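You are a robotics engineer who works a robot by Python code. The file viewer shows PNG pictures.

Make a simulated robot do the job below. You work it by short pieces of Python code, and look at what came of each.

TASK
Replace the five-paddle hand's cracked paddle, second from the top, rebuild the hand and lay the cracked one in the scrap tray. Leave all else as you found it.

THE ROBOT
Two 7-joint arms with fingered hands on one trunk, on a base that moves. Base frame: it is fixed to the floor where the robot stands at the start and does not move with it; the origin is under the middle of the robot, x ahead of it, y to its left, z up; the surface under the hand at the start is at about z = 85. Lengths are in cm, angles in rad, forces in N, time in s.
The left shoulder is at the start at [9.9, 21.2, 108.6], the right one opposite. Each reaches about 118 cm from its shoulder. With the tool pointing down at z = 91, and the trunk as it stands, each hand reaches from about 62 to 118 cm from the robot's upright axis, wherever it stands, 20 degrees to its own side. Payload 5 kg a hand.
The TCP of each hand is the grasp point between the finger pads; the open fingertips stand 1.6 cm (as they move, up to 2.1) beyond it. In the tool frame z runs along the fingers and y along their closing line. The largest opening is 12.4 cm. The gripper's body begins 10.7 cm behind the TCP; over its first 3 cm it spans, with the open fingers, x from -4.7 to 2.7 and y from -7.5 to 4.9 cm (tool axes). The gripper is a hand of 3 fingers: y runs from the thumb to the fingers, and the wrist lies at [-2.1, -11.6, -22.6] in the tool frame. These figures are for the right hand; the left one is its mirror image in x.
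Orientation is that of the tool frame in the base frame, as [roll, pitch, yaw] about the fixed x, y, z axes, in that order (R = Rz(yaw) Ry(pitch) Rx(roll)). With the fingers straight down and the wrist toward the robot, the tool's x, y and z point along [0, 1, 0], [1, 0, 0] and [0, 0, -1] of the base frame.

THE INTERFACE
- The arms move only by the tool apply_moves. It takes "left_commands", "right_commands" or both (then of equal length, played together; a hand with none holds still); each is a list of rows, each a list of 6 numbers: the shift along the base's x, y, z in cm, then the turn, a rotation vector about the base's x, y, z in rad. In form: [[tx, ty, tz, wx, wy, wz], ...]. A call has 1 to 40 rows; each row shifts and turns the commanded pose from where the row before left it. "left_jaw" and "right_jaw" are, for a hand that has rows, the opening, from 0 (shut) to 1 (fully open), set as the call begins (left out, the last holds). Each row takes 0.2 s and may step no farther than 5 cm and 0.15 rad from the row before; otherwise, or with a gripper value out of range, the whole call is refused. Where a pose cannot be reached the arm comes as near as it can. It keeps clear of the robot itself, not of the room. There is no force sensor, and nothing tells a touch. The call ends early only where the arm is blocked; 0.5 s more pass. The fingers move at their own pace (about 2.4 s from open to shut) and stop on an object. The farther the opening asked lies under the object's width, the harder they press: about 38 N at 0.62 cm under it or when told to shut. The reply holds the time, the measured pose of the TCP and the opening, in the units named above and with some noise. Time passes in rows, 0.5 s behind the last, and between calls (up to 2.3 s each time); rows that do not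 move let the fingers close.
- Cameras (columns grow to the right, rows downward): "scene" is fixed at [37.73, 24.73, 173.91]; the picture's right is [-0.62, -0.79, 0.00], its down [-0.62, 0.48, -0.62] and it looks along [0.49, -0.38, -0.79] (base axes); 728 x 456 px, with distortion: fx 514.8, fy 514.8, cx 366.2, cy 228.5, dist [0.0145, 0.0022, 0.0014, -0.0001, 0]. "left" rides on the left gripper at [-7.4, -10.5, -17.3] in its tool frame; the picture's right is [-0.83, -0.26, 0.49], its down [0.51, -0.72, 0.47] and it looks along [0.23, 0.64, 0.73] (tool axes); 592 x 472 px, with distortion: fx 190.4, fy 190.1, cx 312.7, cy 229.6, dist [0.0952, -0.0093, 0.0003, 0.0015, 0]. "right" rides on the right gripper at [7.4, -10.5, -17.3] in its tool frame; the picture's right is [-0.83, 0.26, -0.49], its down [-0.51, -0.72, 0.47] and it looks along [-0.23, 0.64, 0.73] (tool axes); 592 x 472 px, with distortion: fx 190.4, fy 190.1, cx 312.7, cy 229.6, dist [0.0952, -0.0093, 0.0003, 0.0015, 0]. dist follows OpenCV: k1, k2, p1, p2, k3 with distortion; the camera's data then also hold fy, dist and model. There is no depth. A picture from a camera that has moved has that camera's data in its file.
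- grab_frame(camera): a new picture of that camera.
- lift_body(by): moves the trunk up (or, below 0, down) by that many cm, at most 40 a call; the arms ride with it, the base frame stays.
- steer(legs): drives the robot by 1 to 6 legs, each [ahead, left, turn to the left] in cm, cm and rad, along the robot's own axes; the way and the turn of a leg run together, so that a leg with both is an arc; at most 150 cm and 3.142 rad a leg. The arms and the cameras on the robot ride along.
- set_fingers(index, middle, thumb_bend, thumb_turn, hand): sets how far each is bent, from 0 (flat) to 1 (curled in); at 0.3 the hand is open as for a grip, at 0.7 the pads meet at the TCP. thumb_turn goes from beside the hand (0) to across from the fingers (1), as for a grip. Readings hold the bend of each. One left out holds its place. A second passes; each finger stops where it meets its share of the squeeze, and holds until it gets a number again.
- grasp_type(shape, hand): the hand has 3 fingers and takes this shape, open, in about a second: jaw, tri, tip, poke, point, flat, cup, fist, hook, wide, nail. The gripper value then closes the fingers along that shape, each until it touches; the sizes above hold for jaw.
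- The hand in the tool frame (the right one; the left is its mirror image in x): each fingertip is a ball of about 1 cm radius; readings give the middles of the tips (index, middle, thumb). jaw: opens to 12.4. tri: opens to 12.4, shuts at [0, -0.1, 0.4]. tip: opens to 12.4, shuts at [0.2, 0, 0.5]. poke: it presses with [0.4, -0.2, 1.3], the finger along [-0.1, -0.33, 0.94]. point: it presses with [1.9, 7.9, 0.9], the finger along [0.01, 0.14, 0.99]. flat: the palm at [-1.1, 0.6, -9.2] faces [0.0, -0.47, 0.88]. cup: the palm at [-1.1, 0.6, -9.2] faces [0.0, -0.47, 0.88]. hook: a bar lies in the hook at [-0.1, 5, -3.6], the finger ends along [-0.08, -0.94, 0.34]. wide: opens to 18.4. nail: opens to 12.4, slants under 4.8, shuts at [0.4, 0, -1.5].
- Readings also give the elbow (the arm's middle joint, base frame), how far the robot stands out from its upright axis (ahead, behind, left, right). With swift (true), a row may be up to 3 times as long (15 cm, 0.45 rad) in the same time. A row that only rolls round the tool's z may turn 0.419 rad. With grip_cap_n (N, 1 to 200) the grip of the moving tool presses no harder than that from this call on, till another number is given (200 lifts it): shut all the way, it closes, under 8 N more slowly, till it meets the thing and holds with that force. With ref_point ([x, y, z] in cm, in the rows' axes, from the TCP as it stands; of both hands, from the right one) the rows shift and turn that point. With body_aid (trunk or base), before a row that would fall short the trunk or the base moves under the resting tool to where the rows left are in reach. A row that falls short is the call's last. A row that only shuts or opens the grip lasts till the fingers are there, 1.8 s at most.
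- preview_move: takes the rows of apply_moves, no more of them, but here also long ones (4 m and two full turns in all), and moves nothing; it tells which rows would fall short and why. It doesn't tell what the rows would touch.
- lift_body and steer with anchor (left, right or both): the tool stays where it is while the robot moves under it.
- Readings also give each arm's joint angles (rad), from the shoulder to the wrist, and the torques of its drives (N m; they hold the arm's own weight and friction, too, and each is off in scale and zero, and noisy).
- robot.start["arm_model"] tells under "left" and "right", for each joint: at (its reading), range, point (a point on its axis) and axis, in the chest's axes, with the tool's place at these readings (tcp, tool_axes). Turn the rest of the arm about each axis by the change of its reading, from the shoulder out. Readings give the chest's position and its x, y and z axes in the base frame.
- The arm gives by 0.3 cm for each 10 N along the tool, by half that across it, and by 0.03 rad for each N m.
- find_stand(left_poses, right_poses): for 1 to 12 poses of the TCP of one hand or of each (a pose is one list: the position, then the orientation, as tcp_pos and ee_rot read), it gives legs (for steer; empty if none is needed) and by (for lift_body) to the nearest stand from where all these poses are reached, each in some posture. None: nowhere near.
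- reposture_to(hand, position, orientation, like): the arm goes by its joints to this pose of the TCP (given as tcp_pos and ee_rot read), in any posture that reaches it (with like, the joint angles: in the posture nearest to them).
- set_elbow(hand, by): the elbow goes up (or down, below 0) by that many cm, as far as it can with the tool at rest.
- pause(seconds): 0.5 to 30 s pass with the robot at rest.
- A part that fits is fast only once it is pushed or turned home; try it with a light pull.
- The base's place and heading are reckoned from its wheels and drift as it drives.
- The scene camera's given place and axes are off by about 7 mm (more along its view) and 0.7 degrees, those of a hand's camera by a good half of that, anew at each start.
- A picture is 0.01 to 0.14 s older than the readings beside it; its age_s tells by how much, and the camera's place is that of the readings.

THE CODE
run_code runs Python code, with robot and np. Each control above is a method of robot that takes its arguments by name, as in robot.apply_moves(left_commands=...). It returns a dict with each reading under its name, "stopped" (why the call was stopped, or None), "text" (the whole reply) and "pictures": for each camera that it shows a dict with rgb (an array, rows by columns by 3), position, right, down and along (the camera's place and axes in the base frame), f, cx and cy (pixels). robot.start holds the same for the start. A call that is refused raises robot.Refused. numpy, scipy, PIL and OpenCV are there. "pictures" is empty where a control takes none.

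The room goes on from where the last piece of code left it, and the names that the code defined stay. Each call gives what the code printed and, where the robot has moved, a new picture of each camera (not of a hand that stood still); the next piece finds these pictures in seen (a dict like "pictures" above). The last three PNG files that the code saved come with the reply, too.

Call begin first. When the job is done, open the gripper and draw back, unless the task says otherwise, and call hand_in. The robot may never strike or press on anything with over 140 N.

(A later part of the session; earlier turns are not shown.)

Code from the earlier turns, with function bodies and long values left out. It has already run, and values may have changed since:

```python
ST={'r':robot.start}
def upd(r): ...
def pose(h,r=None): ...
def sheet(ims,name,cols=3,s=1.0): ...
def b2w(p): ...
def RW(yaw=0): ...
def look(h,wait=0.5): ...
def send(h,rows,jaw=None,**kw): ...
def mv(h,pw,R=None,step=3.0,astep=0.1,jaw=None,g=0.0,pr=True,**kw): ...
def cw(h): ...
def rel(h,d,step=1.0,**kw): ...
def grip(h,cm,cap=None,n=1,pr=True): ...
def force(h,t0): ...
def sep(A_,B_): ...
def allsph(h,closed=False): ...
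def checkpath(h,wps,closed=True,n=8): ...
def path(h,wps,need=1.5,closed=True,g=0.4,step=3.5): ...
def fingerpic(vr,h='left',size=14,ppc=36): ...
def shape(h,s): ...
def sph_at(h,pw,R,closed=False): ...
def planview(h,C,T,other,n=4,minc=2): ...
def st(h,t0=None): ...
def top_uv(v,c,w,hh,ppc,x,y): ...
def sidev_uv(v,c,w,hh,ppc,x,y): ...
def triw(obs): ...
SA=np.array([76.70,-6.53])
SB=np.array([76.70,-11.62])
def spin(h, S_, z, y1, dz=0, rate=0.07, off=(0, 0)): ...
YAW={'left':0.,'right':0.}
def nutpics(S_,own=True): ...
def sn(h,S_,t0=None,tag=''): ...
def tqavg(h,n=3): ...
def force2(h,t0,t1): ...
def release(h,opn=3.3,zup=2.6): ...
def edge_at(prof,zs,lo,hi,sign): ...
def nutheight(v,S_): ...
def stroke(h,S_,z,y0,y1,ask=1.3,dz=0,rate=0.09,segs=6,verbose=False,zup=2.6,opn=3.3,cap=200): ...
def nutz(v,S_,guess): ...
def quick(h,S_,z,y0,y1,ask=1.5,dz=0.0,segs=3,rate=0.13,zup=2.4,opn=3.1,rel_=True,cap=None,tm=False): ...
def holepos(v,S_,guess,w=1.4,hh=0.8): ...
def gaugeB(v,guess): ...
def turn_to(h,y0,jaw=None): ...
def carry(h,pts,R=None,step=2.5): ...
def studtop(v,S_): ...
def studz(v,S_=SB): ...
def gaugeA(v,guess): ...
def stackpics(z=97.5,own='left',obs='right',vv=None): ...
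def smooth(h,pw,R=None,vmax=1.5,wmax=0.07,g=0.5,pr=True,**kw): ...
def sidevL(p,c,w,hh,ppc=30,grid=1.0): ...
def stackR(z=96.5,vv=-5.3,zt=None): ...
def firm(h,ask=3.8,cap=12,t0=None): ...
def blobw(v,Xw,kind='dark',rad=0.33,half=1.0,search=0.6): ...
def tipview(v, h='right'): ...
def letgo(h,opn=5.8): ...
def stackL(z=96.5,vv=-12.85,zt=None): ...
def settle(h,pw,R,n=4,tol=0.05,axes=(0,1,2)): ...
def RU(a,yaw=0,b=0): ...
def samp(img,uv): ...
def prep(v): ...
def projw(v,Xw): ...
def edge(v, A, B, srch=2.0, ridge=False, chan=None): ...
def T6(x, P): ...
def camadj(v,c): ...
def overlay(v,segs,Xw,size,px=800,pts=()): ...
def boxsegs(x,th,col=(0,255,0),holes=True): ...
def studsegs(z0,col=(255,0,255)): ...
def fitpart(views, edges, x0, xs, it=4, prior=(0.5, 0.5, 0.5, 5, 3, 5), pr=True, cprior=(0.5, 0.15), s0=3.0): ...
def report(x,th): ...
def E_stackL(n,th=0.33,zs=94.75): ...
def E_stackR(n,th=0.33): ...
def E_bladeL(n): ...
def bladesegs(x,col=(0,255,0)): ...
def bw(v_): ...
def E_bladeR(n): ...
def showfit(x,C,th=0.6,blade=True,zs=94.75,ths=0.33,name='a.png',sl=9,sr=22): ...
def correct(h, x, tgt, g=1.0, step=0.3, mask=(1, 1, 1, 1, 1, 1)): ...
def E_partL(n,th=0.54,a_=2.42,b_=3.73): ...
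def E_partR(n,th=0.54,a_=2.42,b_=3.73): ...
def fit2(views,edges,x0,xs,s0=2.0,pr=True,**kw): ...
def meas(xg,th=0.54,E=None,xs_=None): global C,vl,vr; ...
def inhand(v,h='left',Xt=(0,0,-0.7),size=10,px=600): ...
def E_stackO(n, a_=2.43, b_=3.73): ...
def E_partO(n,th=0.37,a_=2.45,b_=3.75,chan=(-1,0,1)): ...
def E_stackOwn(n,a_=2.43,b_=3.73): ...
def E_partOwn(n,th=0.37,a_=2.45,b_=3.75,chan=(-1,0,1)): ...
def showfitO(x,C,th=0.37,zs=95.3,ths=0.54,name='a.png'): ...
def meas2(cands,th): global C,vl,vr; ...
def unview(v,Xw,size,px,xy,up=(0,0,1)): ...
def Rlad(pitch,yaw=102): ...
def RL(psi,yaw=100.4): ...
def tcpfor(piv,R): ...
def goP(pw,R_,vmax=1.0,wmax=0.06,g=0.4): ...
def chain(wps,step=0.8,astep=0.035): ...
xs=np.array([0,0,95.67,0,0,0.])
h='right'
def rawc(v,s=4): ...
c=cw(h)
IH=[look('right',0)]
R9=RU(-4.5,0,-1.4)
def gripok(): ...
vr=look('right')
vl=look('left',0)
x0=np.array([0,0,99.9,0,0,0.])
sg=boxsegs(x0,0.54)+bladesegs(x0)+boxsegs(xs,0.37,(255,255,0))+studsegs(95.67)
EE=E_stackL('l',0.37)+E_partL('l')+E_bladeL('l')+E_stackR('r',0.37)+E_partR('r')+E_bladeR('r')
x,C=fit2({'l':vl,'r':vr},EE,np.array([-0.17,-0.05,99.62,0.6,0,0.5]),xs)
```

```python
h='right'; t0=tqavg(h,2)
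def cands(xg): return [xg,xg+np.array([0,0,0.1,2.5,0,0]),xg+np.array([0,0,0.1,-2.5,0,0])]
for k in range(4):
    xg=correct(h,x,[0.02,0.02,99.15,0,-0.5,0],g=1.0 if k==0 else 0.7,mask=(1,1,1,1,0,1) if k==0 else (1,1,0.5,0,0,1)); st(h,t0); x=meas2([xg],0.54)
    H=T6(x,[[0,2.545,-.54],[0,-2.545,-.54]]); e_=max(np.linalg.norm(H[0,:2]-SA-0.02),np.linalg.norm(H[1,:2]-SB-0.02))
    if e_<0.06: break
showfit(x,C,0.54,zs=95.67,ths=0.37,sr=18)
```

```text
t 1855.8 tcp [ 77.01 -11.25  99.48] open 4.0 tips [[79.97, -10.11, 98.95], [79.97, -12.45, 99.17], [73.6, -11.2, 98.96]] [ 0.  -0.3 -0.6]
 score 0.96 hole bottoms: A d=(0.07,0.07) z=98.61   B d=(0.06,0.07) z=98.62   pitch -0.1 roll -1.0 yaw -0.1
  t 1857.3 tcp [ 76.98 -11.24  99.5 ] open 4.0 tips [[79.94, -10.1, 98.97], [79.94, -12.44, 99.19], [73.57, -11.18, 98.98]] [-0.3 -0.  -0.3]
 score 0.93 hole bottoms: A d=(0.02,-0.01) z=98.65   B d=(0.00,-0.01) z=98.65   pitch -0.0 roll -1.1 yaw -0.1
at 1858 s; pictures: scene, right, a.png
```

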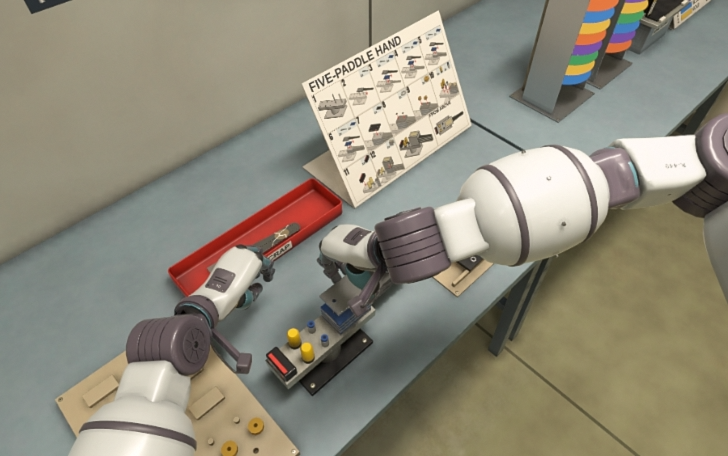

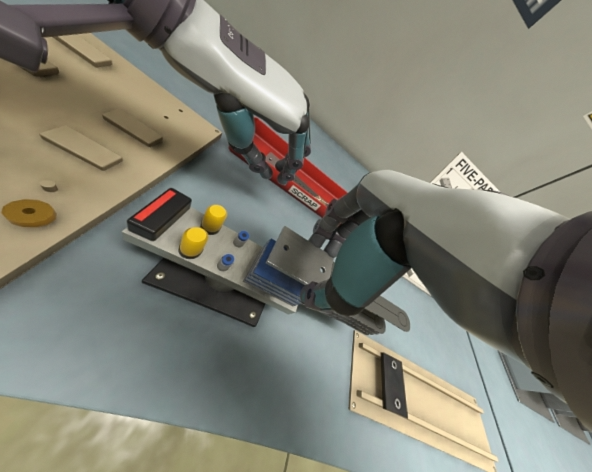

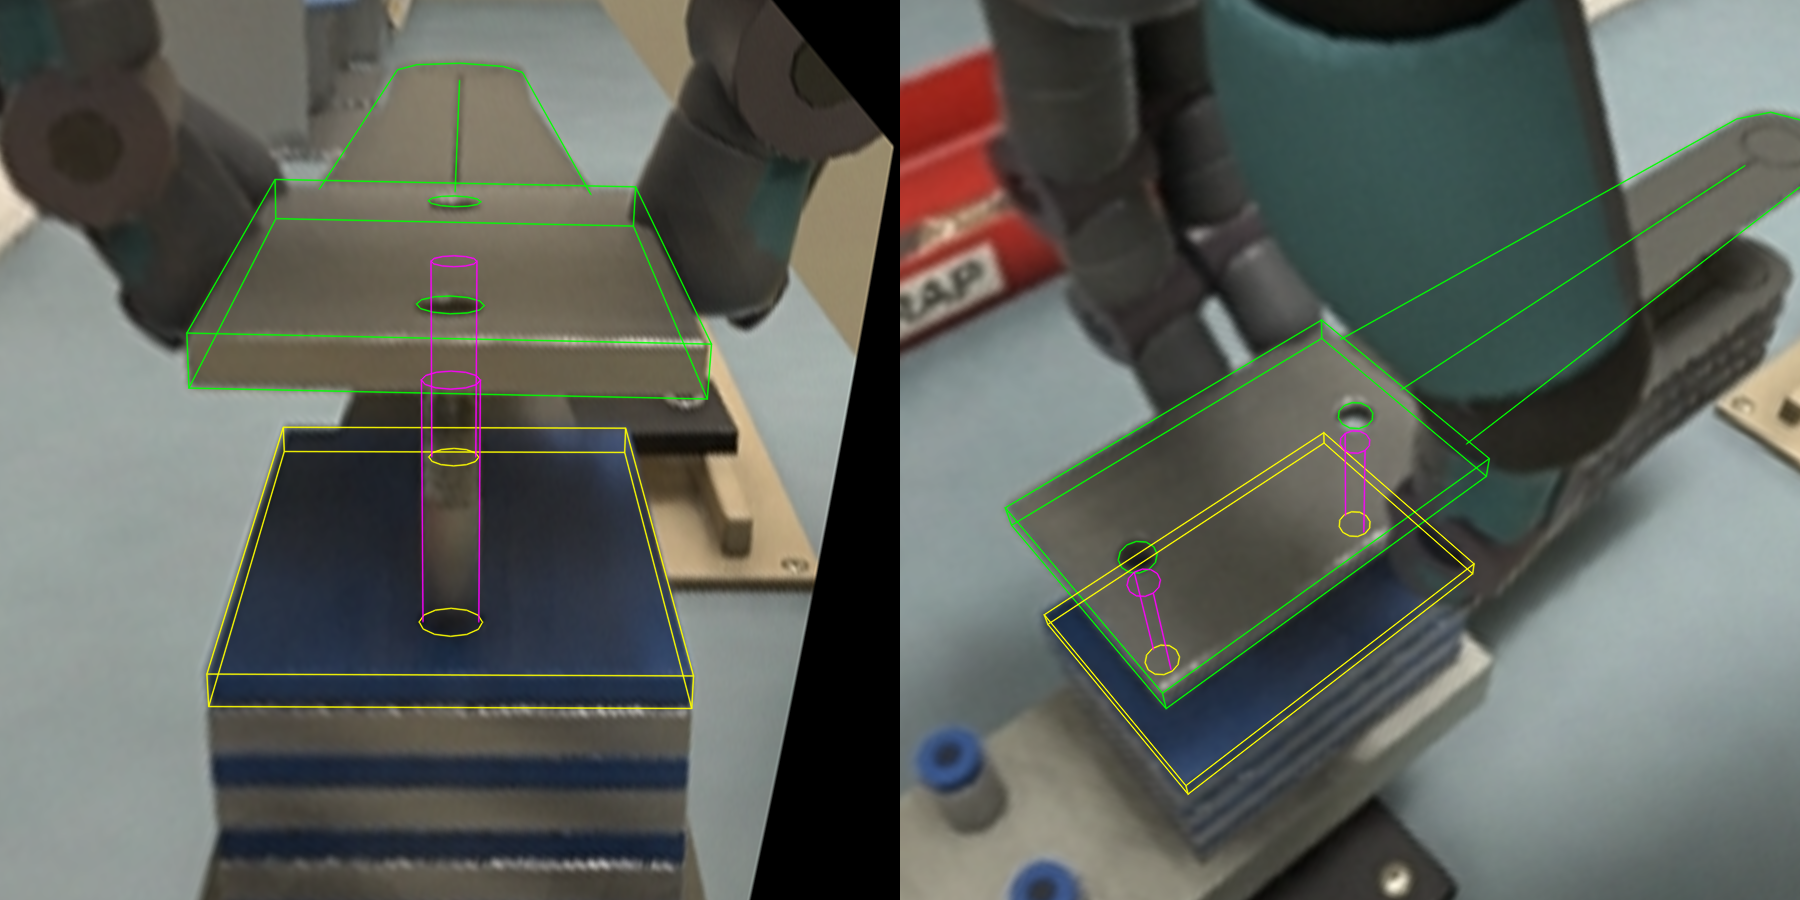

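```python
ims=[]
for k in range(4):
    rel(h,[0,0,-0.25],step=0.13,pr=False); xg=x+np.array([0,0,-0.25,0,0,0]); x=meas2(cands(xg)+[xg+np.array([0,0,0.2,0,0,0])],0.54); st(h,t0)
    ims.append(sidevL(vl,[76.7,-5.3,97.8],9,7,62,grid=0.5))
    if abs(x[3])>1.5 or abs(x[4]+1)>2 or force(h,t0)[2]>2.5 or ST['r']['right_opening']<3.9: break
    if x[2]>98.85 and max(abs(x[0]-0.02),abs(x[1]-0.02))>0.09: break
sheet(ims,'b.png',2,1.1); showfit(x,C,0.54,zs=95.67,ths=0.37,sr=18)
```

```text
score 0.91 hole bottoms: A d=(0.07,0.11) z=98.46   B d=(0.09,0.11) z=98.39   pitch 0.8 roll -1.2 yaw 0.2
  t 1859.0 tcp [ 77.17 -11.14  99.29] open 4.0 tips [[80.12, -10.0, 98.76], [80.13, -12.34, 98.98], [73.75, -11.08, 98.77]] [ 0.6  0.6 -0.5]
 score 1.01 hole bottoms: A d=(-0.01,0.12) z=98.17   B d=(0.01,0.12) z=98.23   pitch -0.6 roll -0.7 yaw 0.2
  t 1860.2 tcp [ 77.06 -11.24  99.06] open 4.0 tips [[80.02, -10.1, 98.53], [80.02, -12.44, 98.75], [73.65, -11.18, 98.54]] [ 0.5  1.  -0.6]
 score 0.93 hole bottoms: A d=(0.03,0.07) z=97.92   B d=(0.02,0.07) z=97.87   pitch 0.6 roll -1.1 yaw -0.2
  t 1861.4 tcp [ 77.07 -11.2   98.69] open 4.0 tips [[80.03, -10.06, 98.15], [80.03, -12.4, 98.37], [73.57, -11.2, 98.19]] [-0.2  0.4 -0.3]
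 score 0.93 hole bottoms: A d=(0.02,0.10) z=97.65   B d=(0.03,0.10) z=97.77   pitch -1.4 roll -1.0 yaw 0.1
  t 1862.4 tcp [ 76.99 -11.33  98.44] open 4.0 tips [[79.94, -10.19, 97.9], [79.94, -12.53, 98.12], [73.49, -11.34, 97.93]] [ 0.4  1.  -0.7]
at 1862 s; pictures: scene, right, b.png, a.png
```

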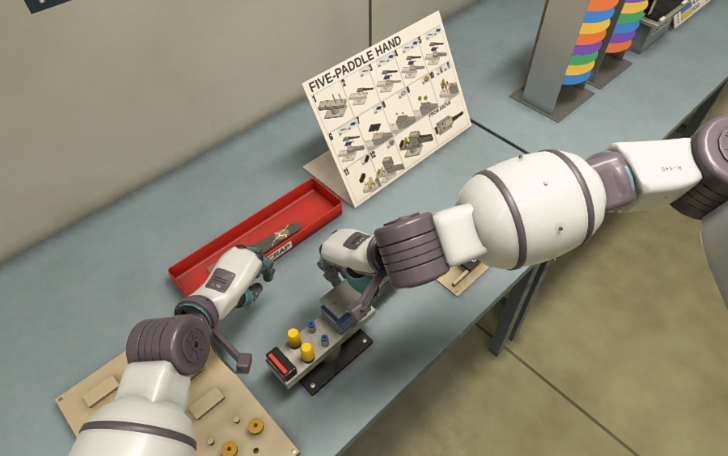

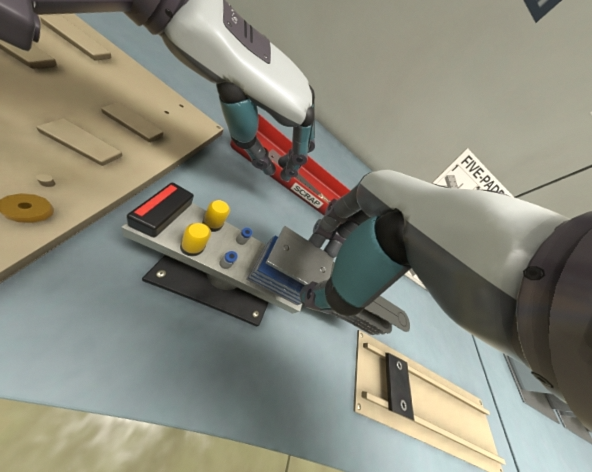

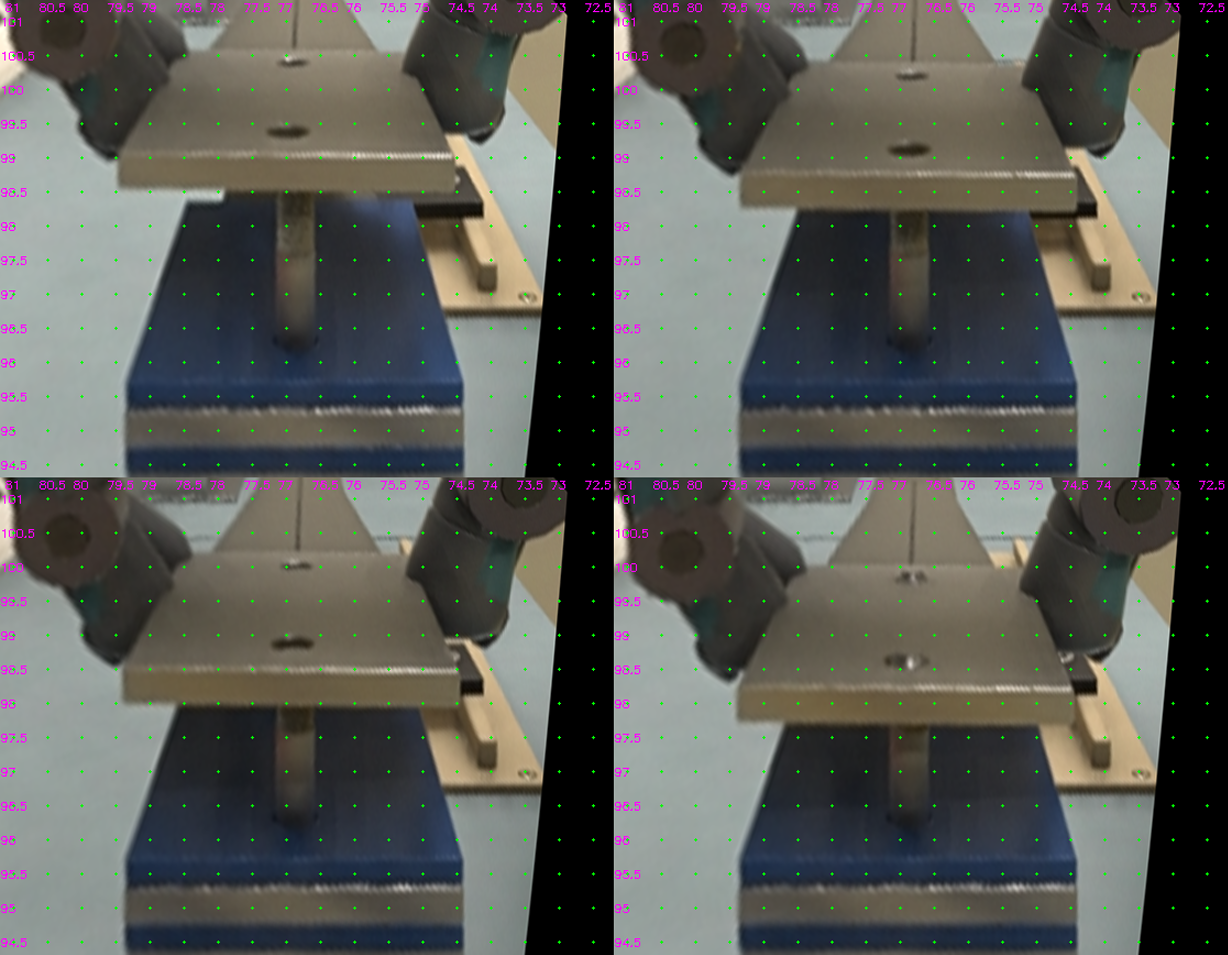

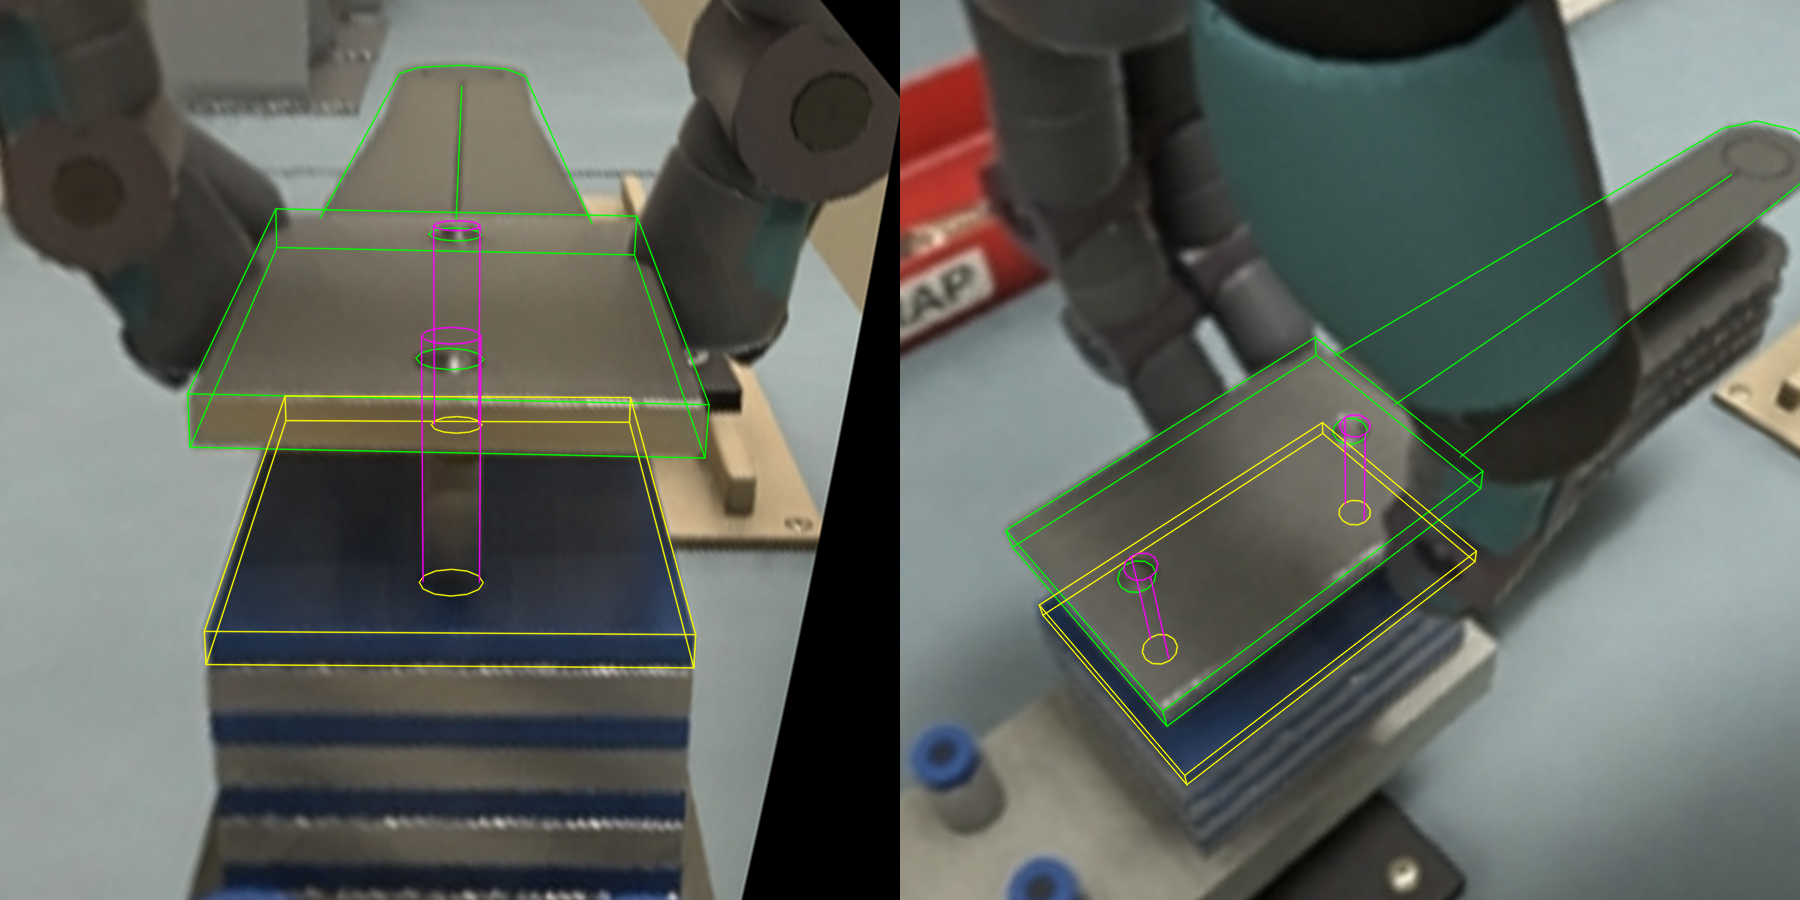

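```python
ims=[]
for k in range(6):
    rel(h,[0,0,-0.3],step=0.15,pr=False); upd(robot.pause(seconds=0.5)); st(h,t0)
    vl=look('left',0); ims.append(sidevL(vl,[76.7,-5.3,97.3],9,7,62,grid=0.5))
    if force(h,t0)[2]>2.5 or ST['r']['right_opening']<3.9: break
sheet(ims,'a.png',3,1.1)
```

```text
t 1863.7 tcp [ 77.03 -11.25  98.27] open 4.0 tips [[79.99, -10.1, 97.73], [79.99, -12.44, 97.95], [73.54, -11.25, 97.76]] [-0.2  0.1 -0.5]
  t 1864.8 tcp [ 77.08 -11.28  98.05] open 4.0 tips [[80.04, -10.14, 97.51], [80.04, -12.48, 97.73], [73.58, -11.29, 97.54]] [0.6 0.9 1.8]
  t 1866.0 tcp [ 77.1  -11.27  98.  ] open 4.06 tips [[80.06, -10.13, 97.46], [80.06, -12.47, 97.68], [73.6, -11.28, 97.49]] [-0.1  1.4  6.3]
at 1866 s; pictures: scene, right, a.png
```

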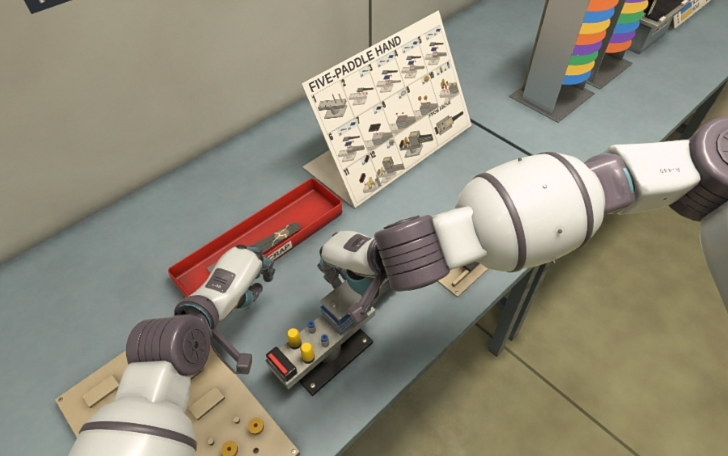

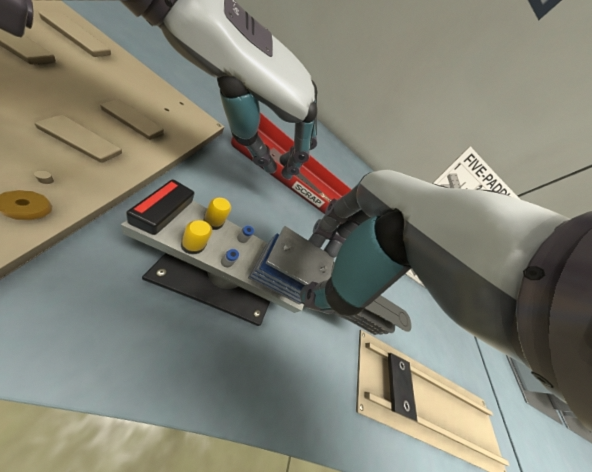

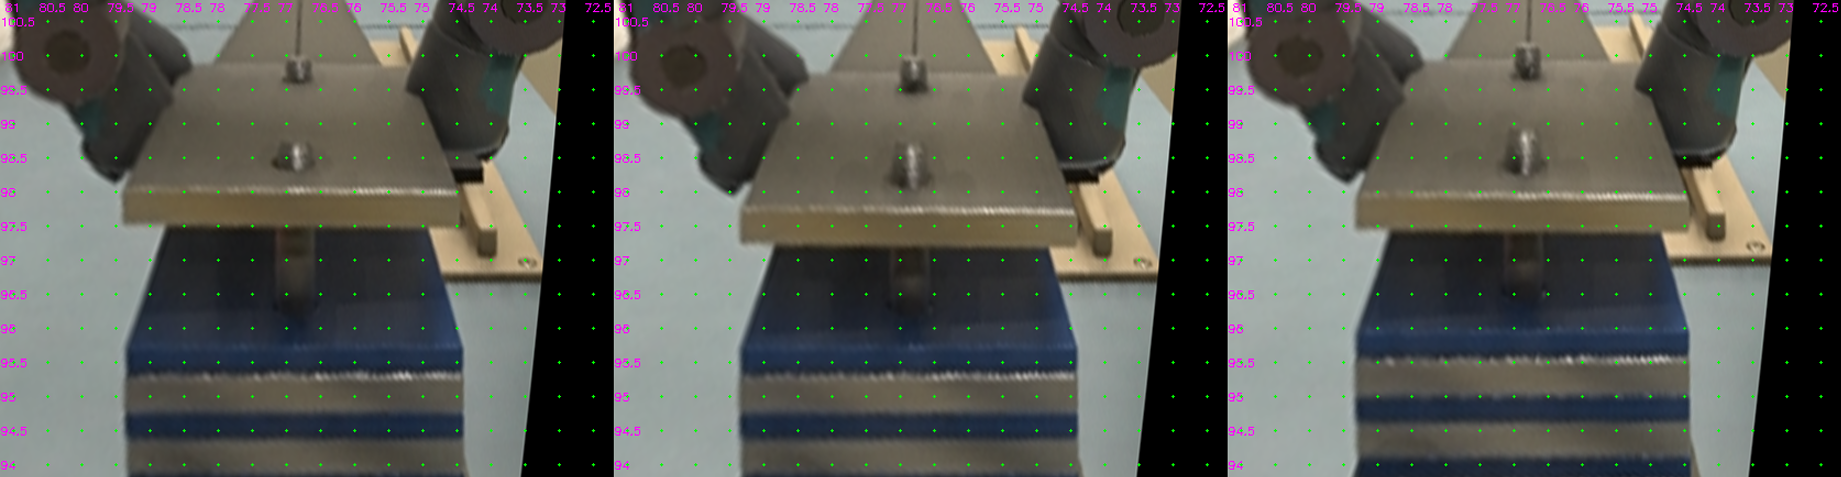

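```python
c0=cw(h)+np.array([0,0,0.1]); ims=[]
for d in ([-0.05,-0.12],[-0.15,-0.05],[-0.1,0.08],[0.05,0.1],[0.1,-0.05],[0,-0.2]):
    mv(h,c0+np.array([*d,0]),None,step=0.1,pr=False); upd(robot.pause(seconds=0.5)); st(h,t0)
    if force(h,t0)[2]<1.2 and b2w(pose(h)[0])[2]<97.92: break
print(d,cw(h))
vl=look('left',0); ims.append(sidevL(vl,[76.7,-5.3,97.3],9,7,62,grid=0.5))
sheet(ims,'a.png',3,1.1)
```

```text
t 1867.2 tcp [ 76.93 -11.12  97.9 ] open 4.06 tips [[79.96, -10.01, 97.38], [79.96, -12.42, 97.53], [73.51, -11.13, 97.6]] [1.5 1.8 4.6]
  t 1868.3 tcp [ 76.91 -11.11  97.9 ] open 4.06 tips [[79.94, -10.01, 97.38], [79.94, -12.41, 97.53], [73.49, -11.13, 97.6]] [2.  1.5 4.8]
  t 1869.4 tcp [ 76.92 -11.09  97.9 ] open 4.06 tips [[79.95, -9.99, 97.38], [79.95, -12.39, 97.53], [73.51, -11.11, 97.6]] [1.1 0.2 4.9]
  t 1870.7 tcp [ 76.98 -11.2   97.93] open 4.06 tips [[80.01, -10.1, 97.41], [80.01, -12.5, 97.55], [73.56, -11.22, 97.64]] [-2.5 -0.3  4.7]
  t 1872.0 tcp [ 76.99 -11.22  97.93] open 4.06 tips [[79.94, -10.18, 97.44], [80.02, -12.52, 97.55], [73.57, -11.24, 97.64]] [-3.   2.   4.7]
  t 1873.0 tcp [ 76.97 -11.25  97.93] open 4.06 tips [[79.97, -10.13, 97.37], [80.0, -12.55, 97.55], [73.56, -11.27, 97.64]] [-1.   3.6  4.9]
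[0, -0.2] [ 77.068 -11.424  97.686]
at 1873 s; pictures: scene, a.png
```

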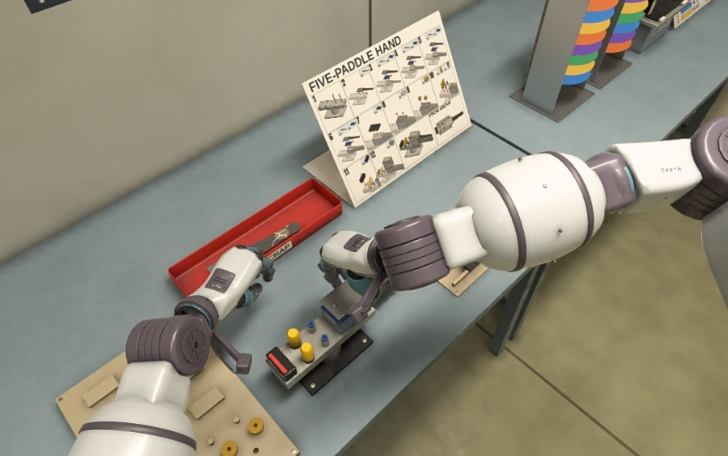

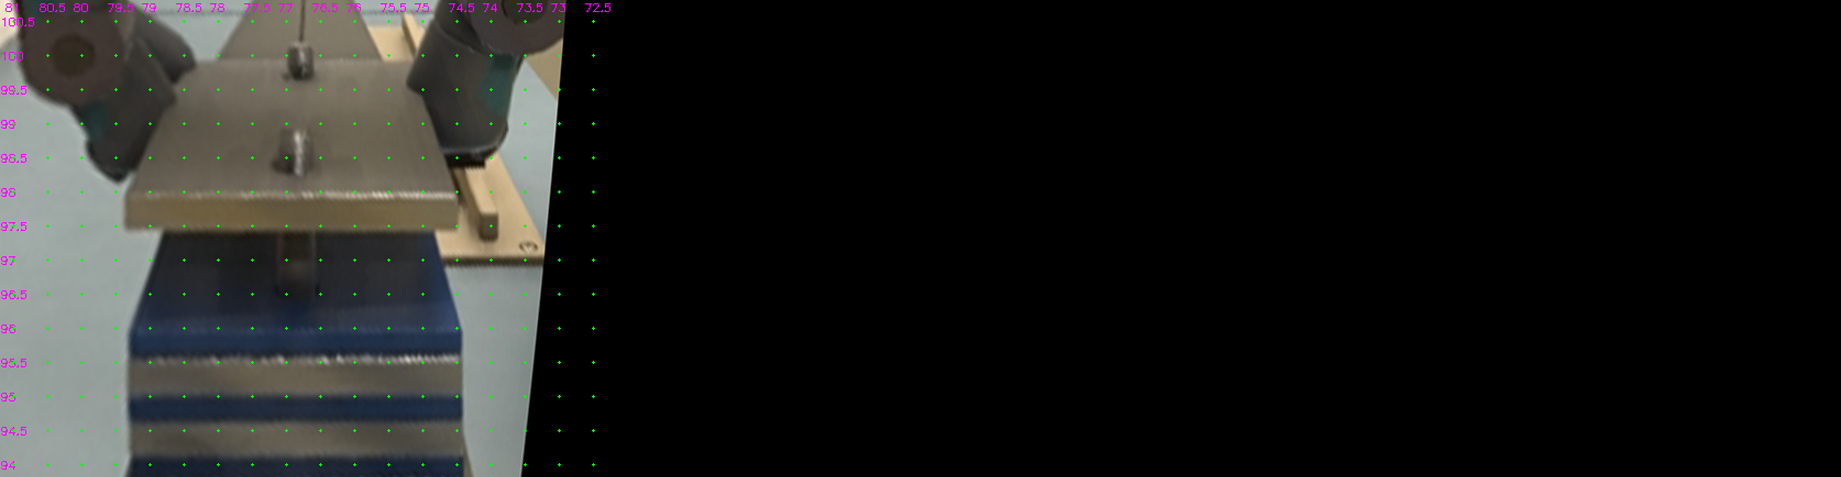

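```python
mv(h,c0+np.array([0,0,0.4]),None,step=0.2,pr=False); upd(robot.pause(seconds=0.5)); st(h,t0)
mv(h,c0+np.array([-0.13,-0.04,0.4]),None,step=0.2,pr=False); x=meas2(cands(np.array([0,0.05,97.85,-0.5,-0.8,0])),0.54); st(h,t0)
ims=[sidevL(vl,[76.7,-5.3,97.3],9,7,62,grid=0.5)]
for k in range(3):
    rel(h,[0,0,-0.25],step=0.13,pr=False); upd(robot.pause(seconds=0.5)); st(h,t0)
    vl=look('left',0); ims.append(sidevL(vl,[76.7,-5.3,97.3],9,7,62,grid=0.5))
    if force(h,t0)[2]>2.5 or ST['r']['right_opening']<3.9: break
sheet(ims,'a.png',2,1.3)
```

```text
t 1874.3 tcp [ 76.97 -11.22  97.98] open 4.07 tips [[79.96, -10.1, 97.42], [80.0, -12.52, 97.6], [73.55, -11.24, 97.69]] [-0.   1.3 -0.8]
 score 0.74 hole bottoms: A d=(0.02,0.06) z=97.16   B d=(0.08,0.06) z=97.38   pitch -2.5 roll -2.5 yaw 0.6
  t 1875.3 tcp [ 77.08 -11.13  97.9 ] open 4.07 tips [[80.07, -10.01, 97.34], [80.11, -12.43, 97.52], [73.66, -11.15, 97.61]] [ 0.6  1.8 -0.9]
  t 1876.5 tcp [ 77.03 -11.14  97.85] open 4.07 tips [[80.03, -10.01, 97.29], [80.07, -12.44, 97.47], [73.62, -11.15, 97.56]] [1.6 2.6 2. ]
  t 1877.6 tcp [ 76.91 -11.16  97.97] open 4.06 tips [[79.91, -10.04, 97.42], [79.94, -12.46, 97.6], [73.5, -11.18, 97.67]] [2.5 2.6 5.7]
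at 1878 s; pictures: scene, a.png
```

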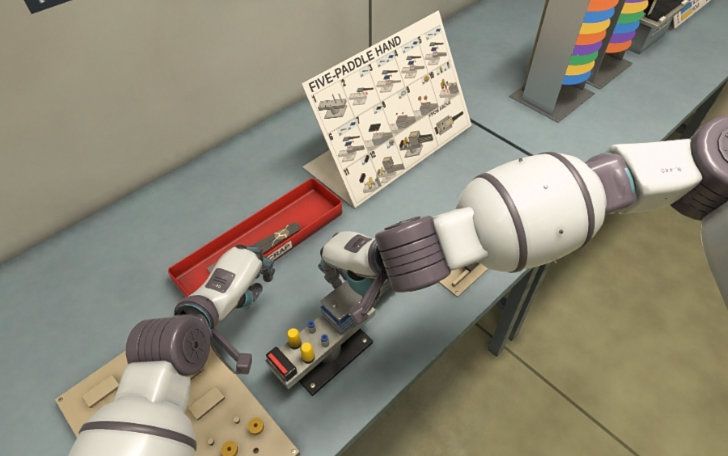

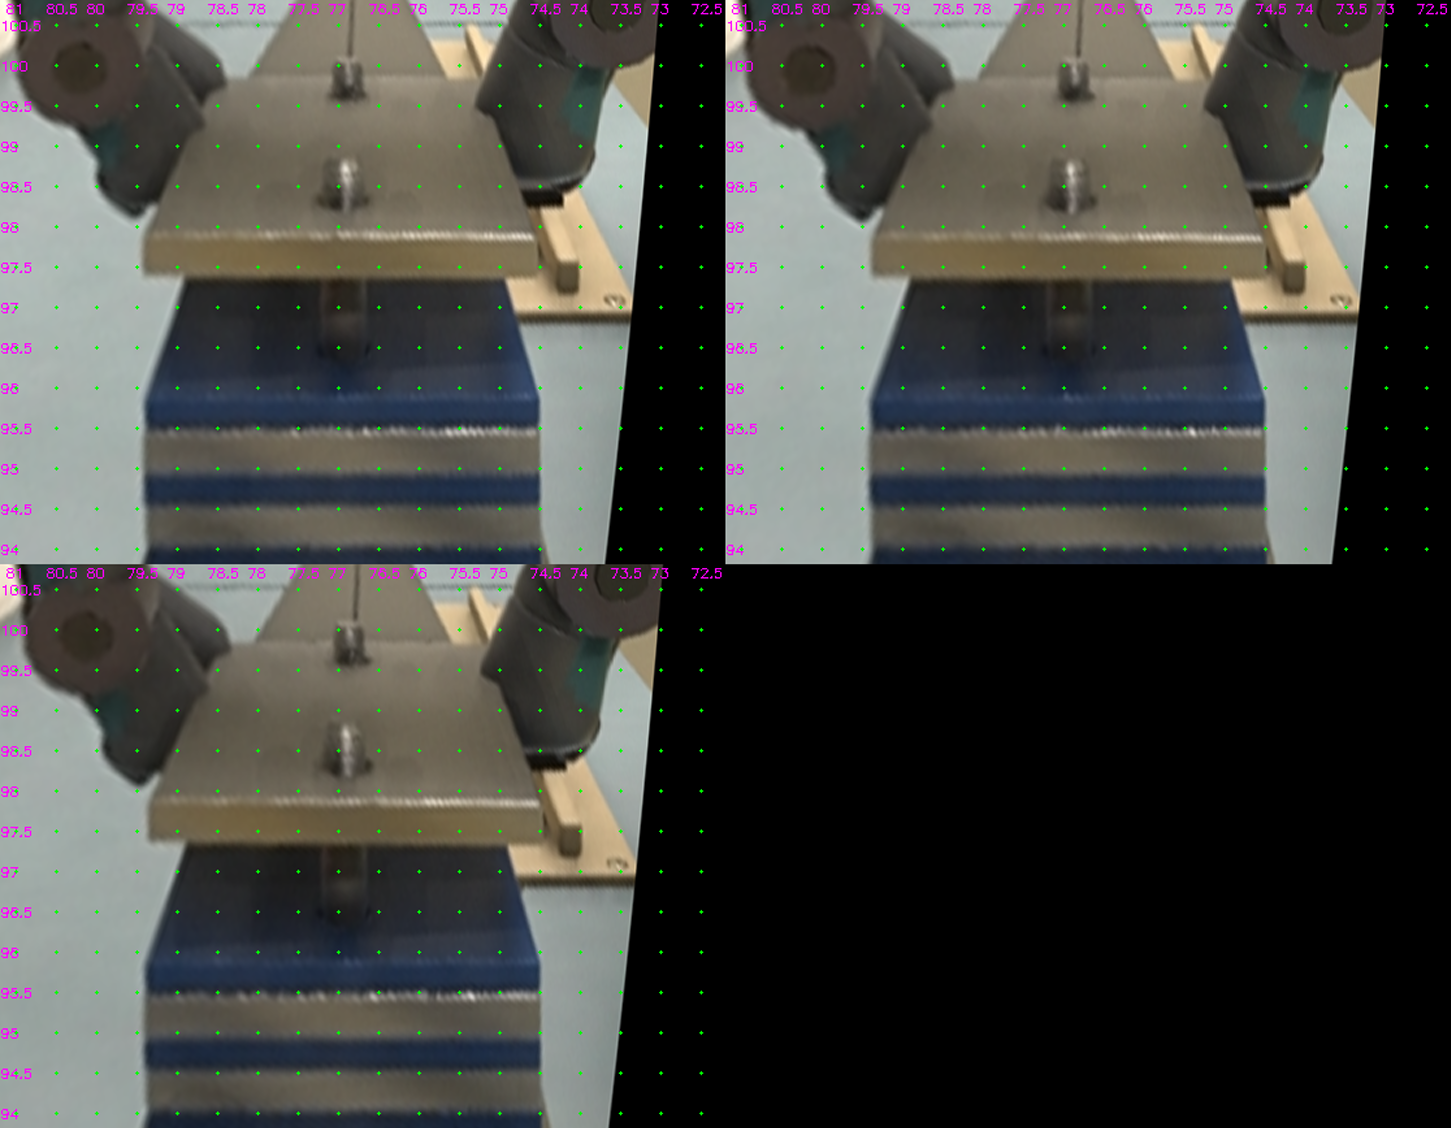

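```python
mv(h,c0+np.array([-0.03,0.05,0.25]),None,step=0.2,pr=False); st(h,t0)
for cap in (15,6,2): send(h,[[0]*6]*2,grip_cap_n=cap)
upd(robot.pause(seconds=0.5)); st(h,t0)
vl=look('left',0); ims=[sidevL(vl,[76.7,-5.3,97.3],9,7,62,grid=0.5)]
grip(h,6.0,cap=200,pr=False); st(h,t0)
vl=look('left',0.5); ims.append(sidevL(vl,[76.7,-5.3,97.3],9,7,62,grid=0.5))
mv(h,[76.9,-11.1,101.5],RW(0),step=0.8,astep=0.02,g=0.4)
vl=look('left',0); ims.append(sidevL(vl,[76.7,-5.3,97.3],9,7,62,grid=0.5))
sheet(ims,'a.png',3,1.1)
```

```text
t 1878.2 tcp [ 77.05 -11.24  98.06] open 4.07 tips [[80.05, -10.12, 97.5], [80.08, -12.55, 97.68], [73.64, -11.25, 97.77]] [-1.4  0.5  0.2]
  t 1881.1 tcp [ 77.05 -11.1   98.05] open 4.44 tips [[80.08, -9.93, 97.57], [80.2, -12.35, 97.78], [73.44, -11.1, 97.55]] [0.6 0.3 1.3]
  t 1882.6 tcp [ 77.1  -11.17  97.9 ] open 5.86 tips [[80.99, -10.02, 97.43], [81.09, -12.47, 97.64], [72.98, -11.14, 97.38]] [0.9 0.8 0.8]
right t 1885.0 W [ 76.74 -11.1  101.5 ] rv [-0.34  0.03 -0.25] open 5.93 stop None
at 1885 s; pictures: scene, right, a.png
```

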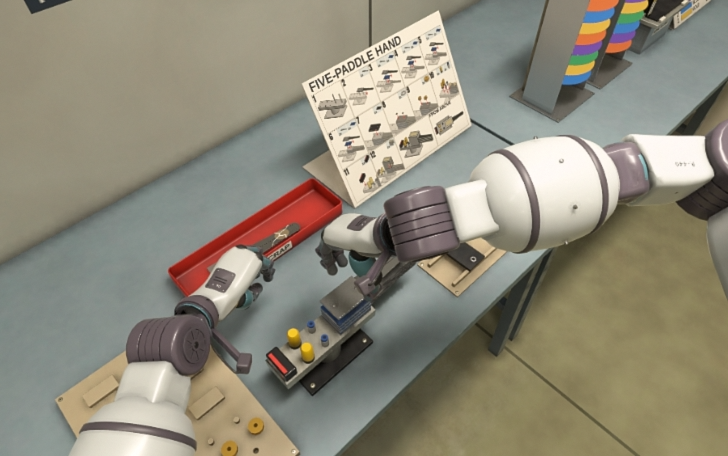

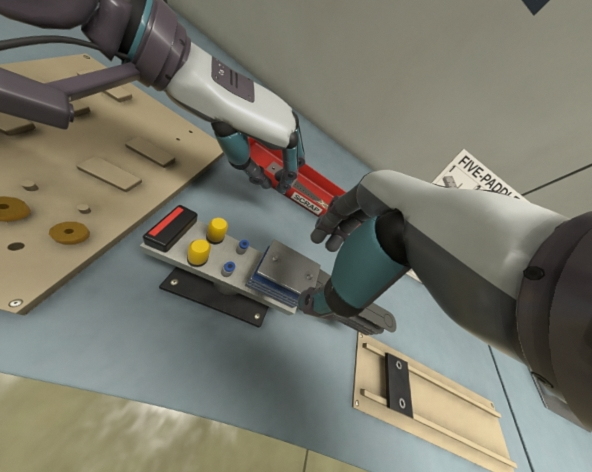

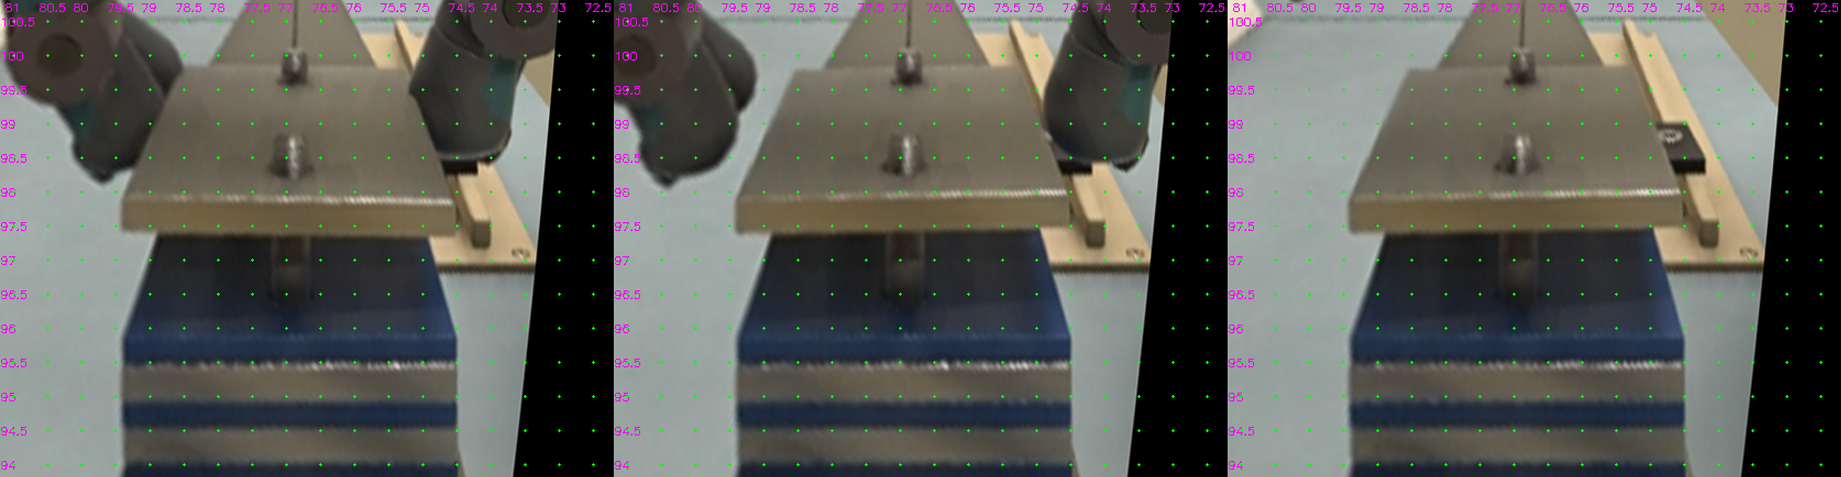

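```python
grip(h,1.7,cap=200,pr=False)
mv(h,[76.85,-9.2,100.0],RW(0),step=0.8,g=0.4,pr=False); settle(h,[76.85,-9.2,99.7],RW(0),n=2); st(h)
t0=tqavg(h,3); ims=[]
for k in range(6):
    rel(h,[-0.06 if k>0 else 0,0,-0.15],step=0.1,pr=False); upd(robot.pause(seconds=0.5)); st(h,t0)
    ims.append(sidevL(look('left',0),[76.7,-5.3,97.3],9,7,62,grid=0.5))
    if force(h,t0)[2]>4: break
sheet(ims,'a.png',3,1.1)
```

```text
t 1890.0 tcp [76.93 -9.26 99.77] open 1.57 tips [[78.81, -8.14, 99.29], [78.7, -10.5, 99.21], [75.16, -9.25, 99.37]] 
  t 1892.8 tcp [76.78 -9.02 99.58] open 1.57 tips [[78.67, -7.9, 99.1], [78.55, -10.26, 99.02], [75.01, -9.01, 99.18]] [-0.5 -0.5  0.3]
  t 1894.1 tcp [76.81 -9.22 99.53] open 1.57 tips [[78.7, -8.11, 99.05], [78.58, -10.47, 98.97], [75.04, -9.22, 99.13]] [-0.5 -0.1  0.2]
  t 1895.2 tcp [76.76 -9.09 99.49] open 1.77 tips [[78.46, -7.76, 99.1], [78.52, -10.33, 98.93], [74.99, -9.08, 99.09]] [-0.5 -0.7  3.4]
  t 1896.6 tcp [76.74 -9.05 99.33] open 1.86 tips [[78.48, -7.85, 98.93], [78.49, -10.34, 98.86], [74.85, -9.01, 99.03]] [ 0.1 -0.4  5.5]
at 1897 s; pictures: scene, right, a.png
```

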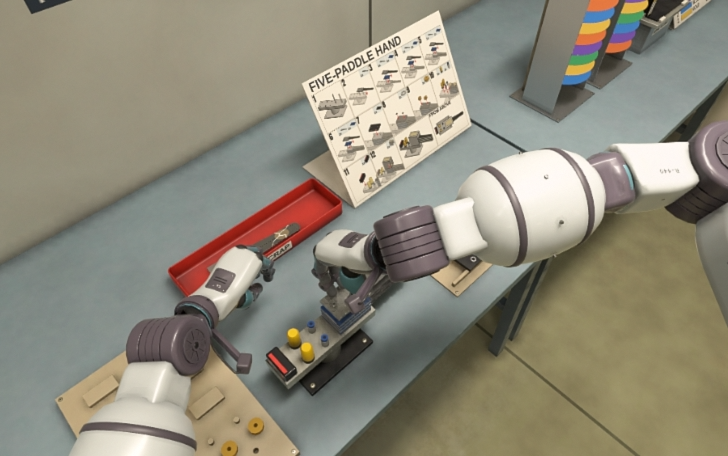

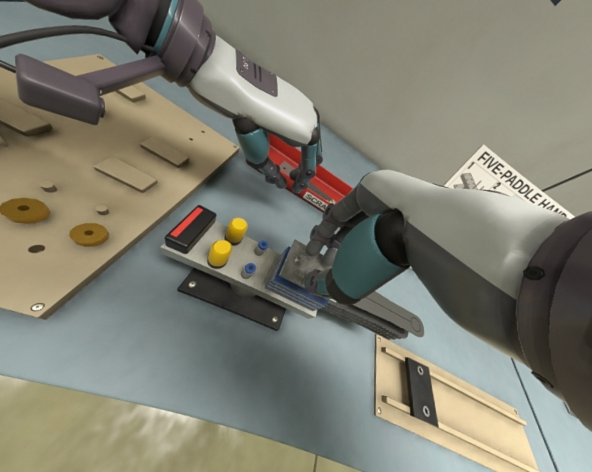

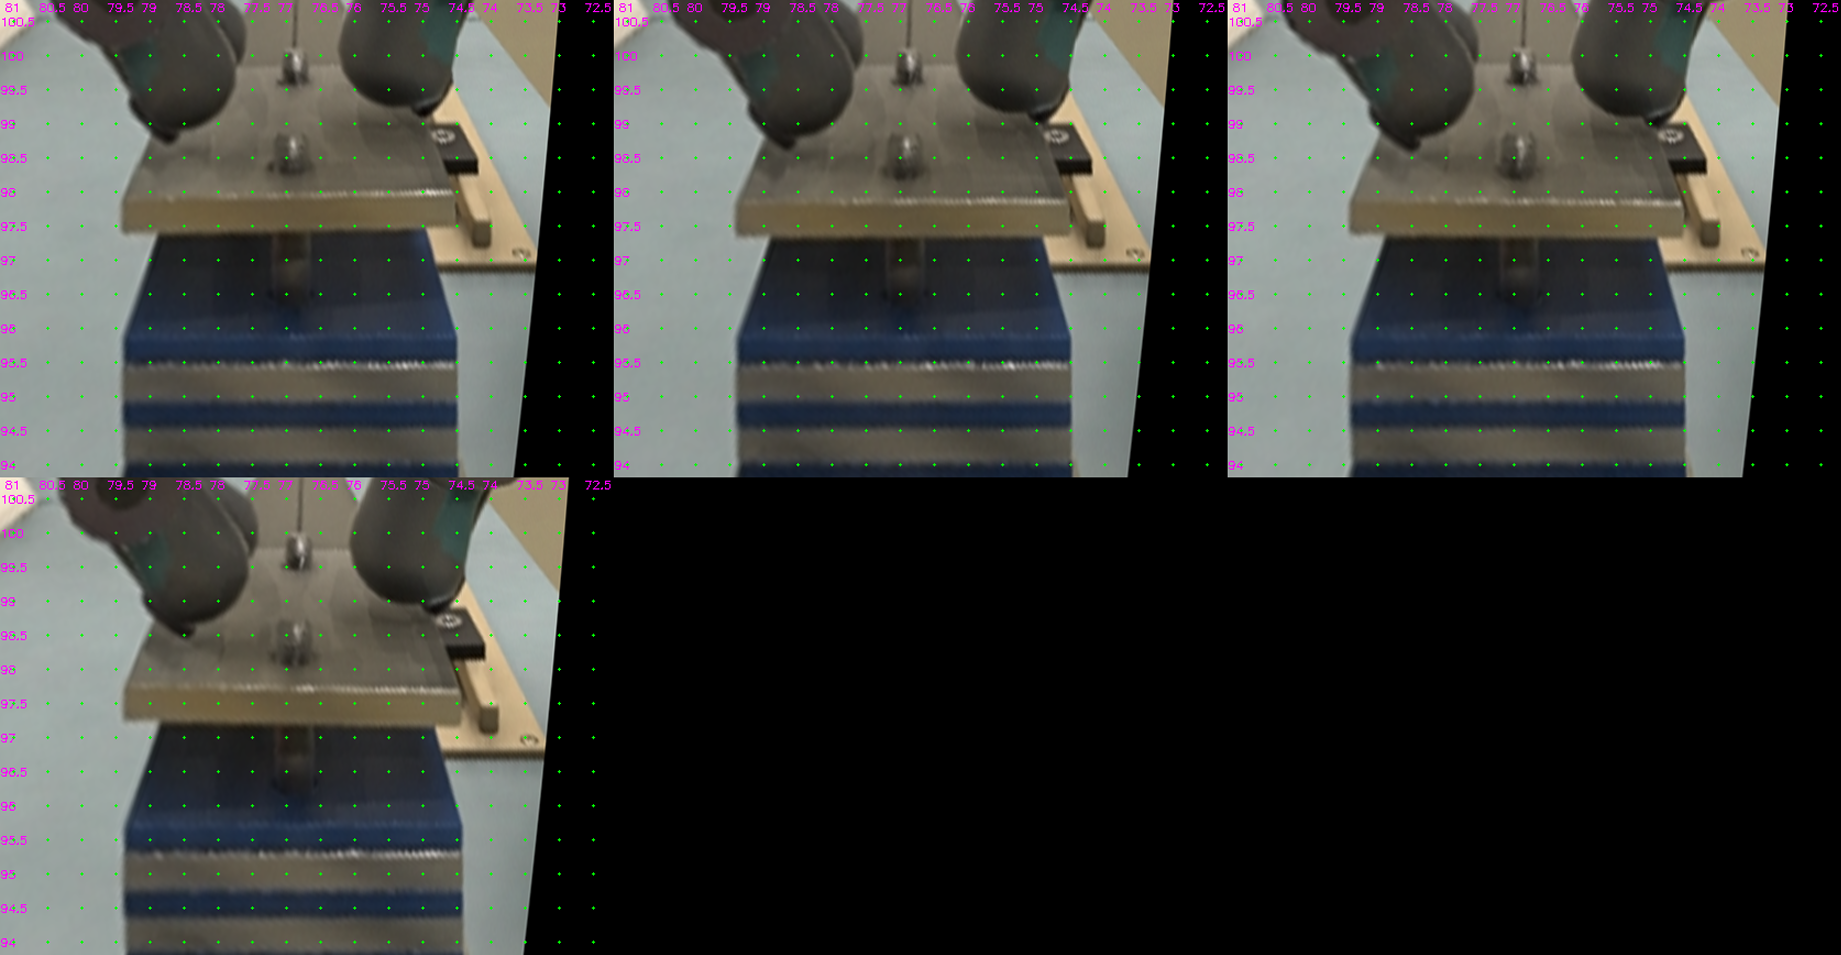

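```python
ims=[]; rel(h,[0.05,0,0.05],pr=False)
for k in range(4):
    rel(h,[0,0.12,0],step=0.06,pr=False); upd(robot.pause(seconds=0.5)); st(h,t0)
    ims.append(sidevL(look('left',0),[76.7,-5.3,97.3],9,7,62,grid=0.5))
    if force(h,t0)[2]<1.5: break
sheet(ims,'a.png',3,1.1)
```

```text
t 1898.3 tcp [76.76 -8.97 99.41] open 1.85 tips [[78.53, -7.82, 98.86], [78.63, -10.17, 98.95], [74.74, -8.92, 99.13]] [-0.4 -0.1  5.3]
  t 1899.7 tcp [76.71 -8.9  99.08] open 1.54 tips [[78.52, -7.71, 98.56], [78.58, -10.11, 98.62], [74.71, -8.95, 98.73]] [-0.2 -0.3 -0.1]
at 1900 s; pictures: scene, right, a.png
```

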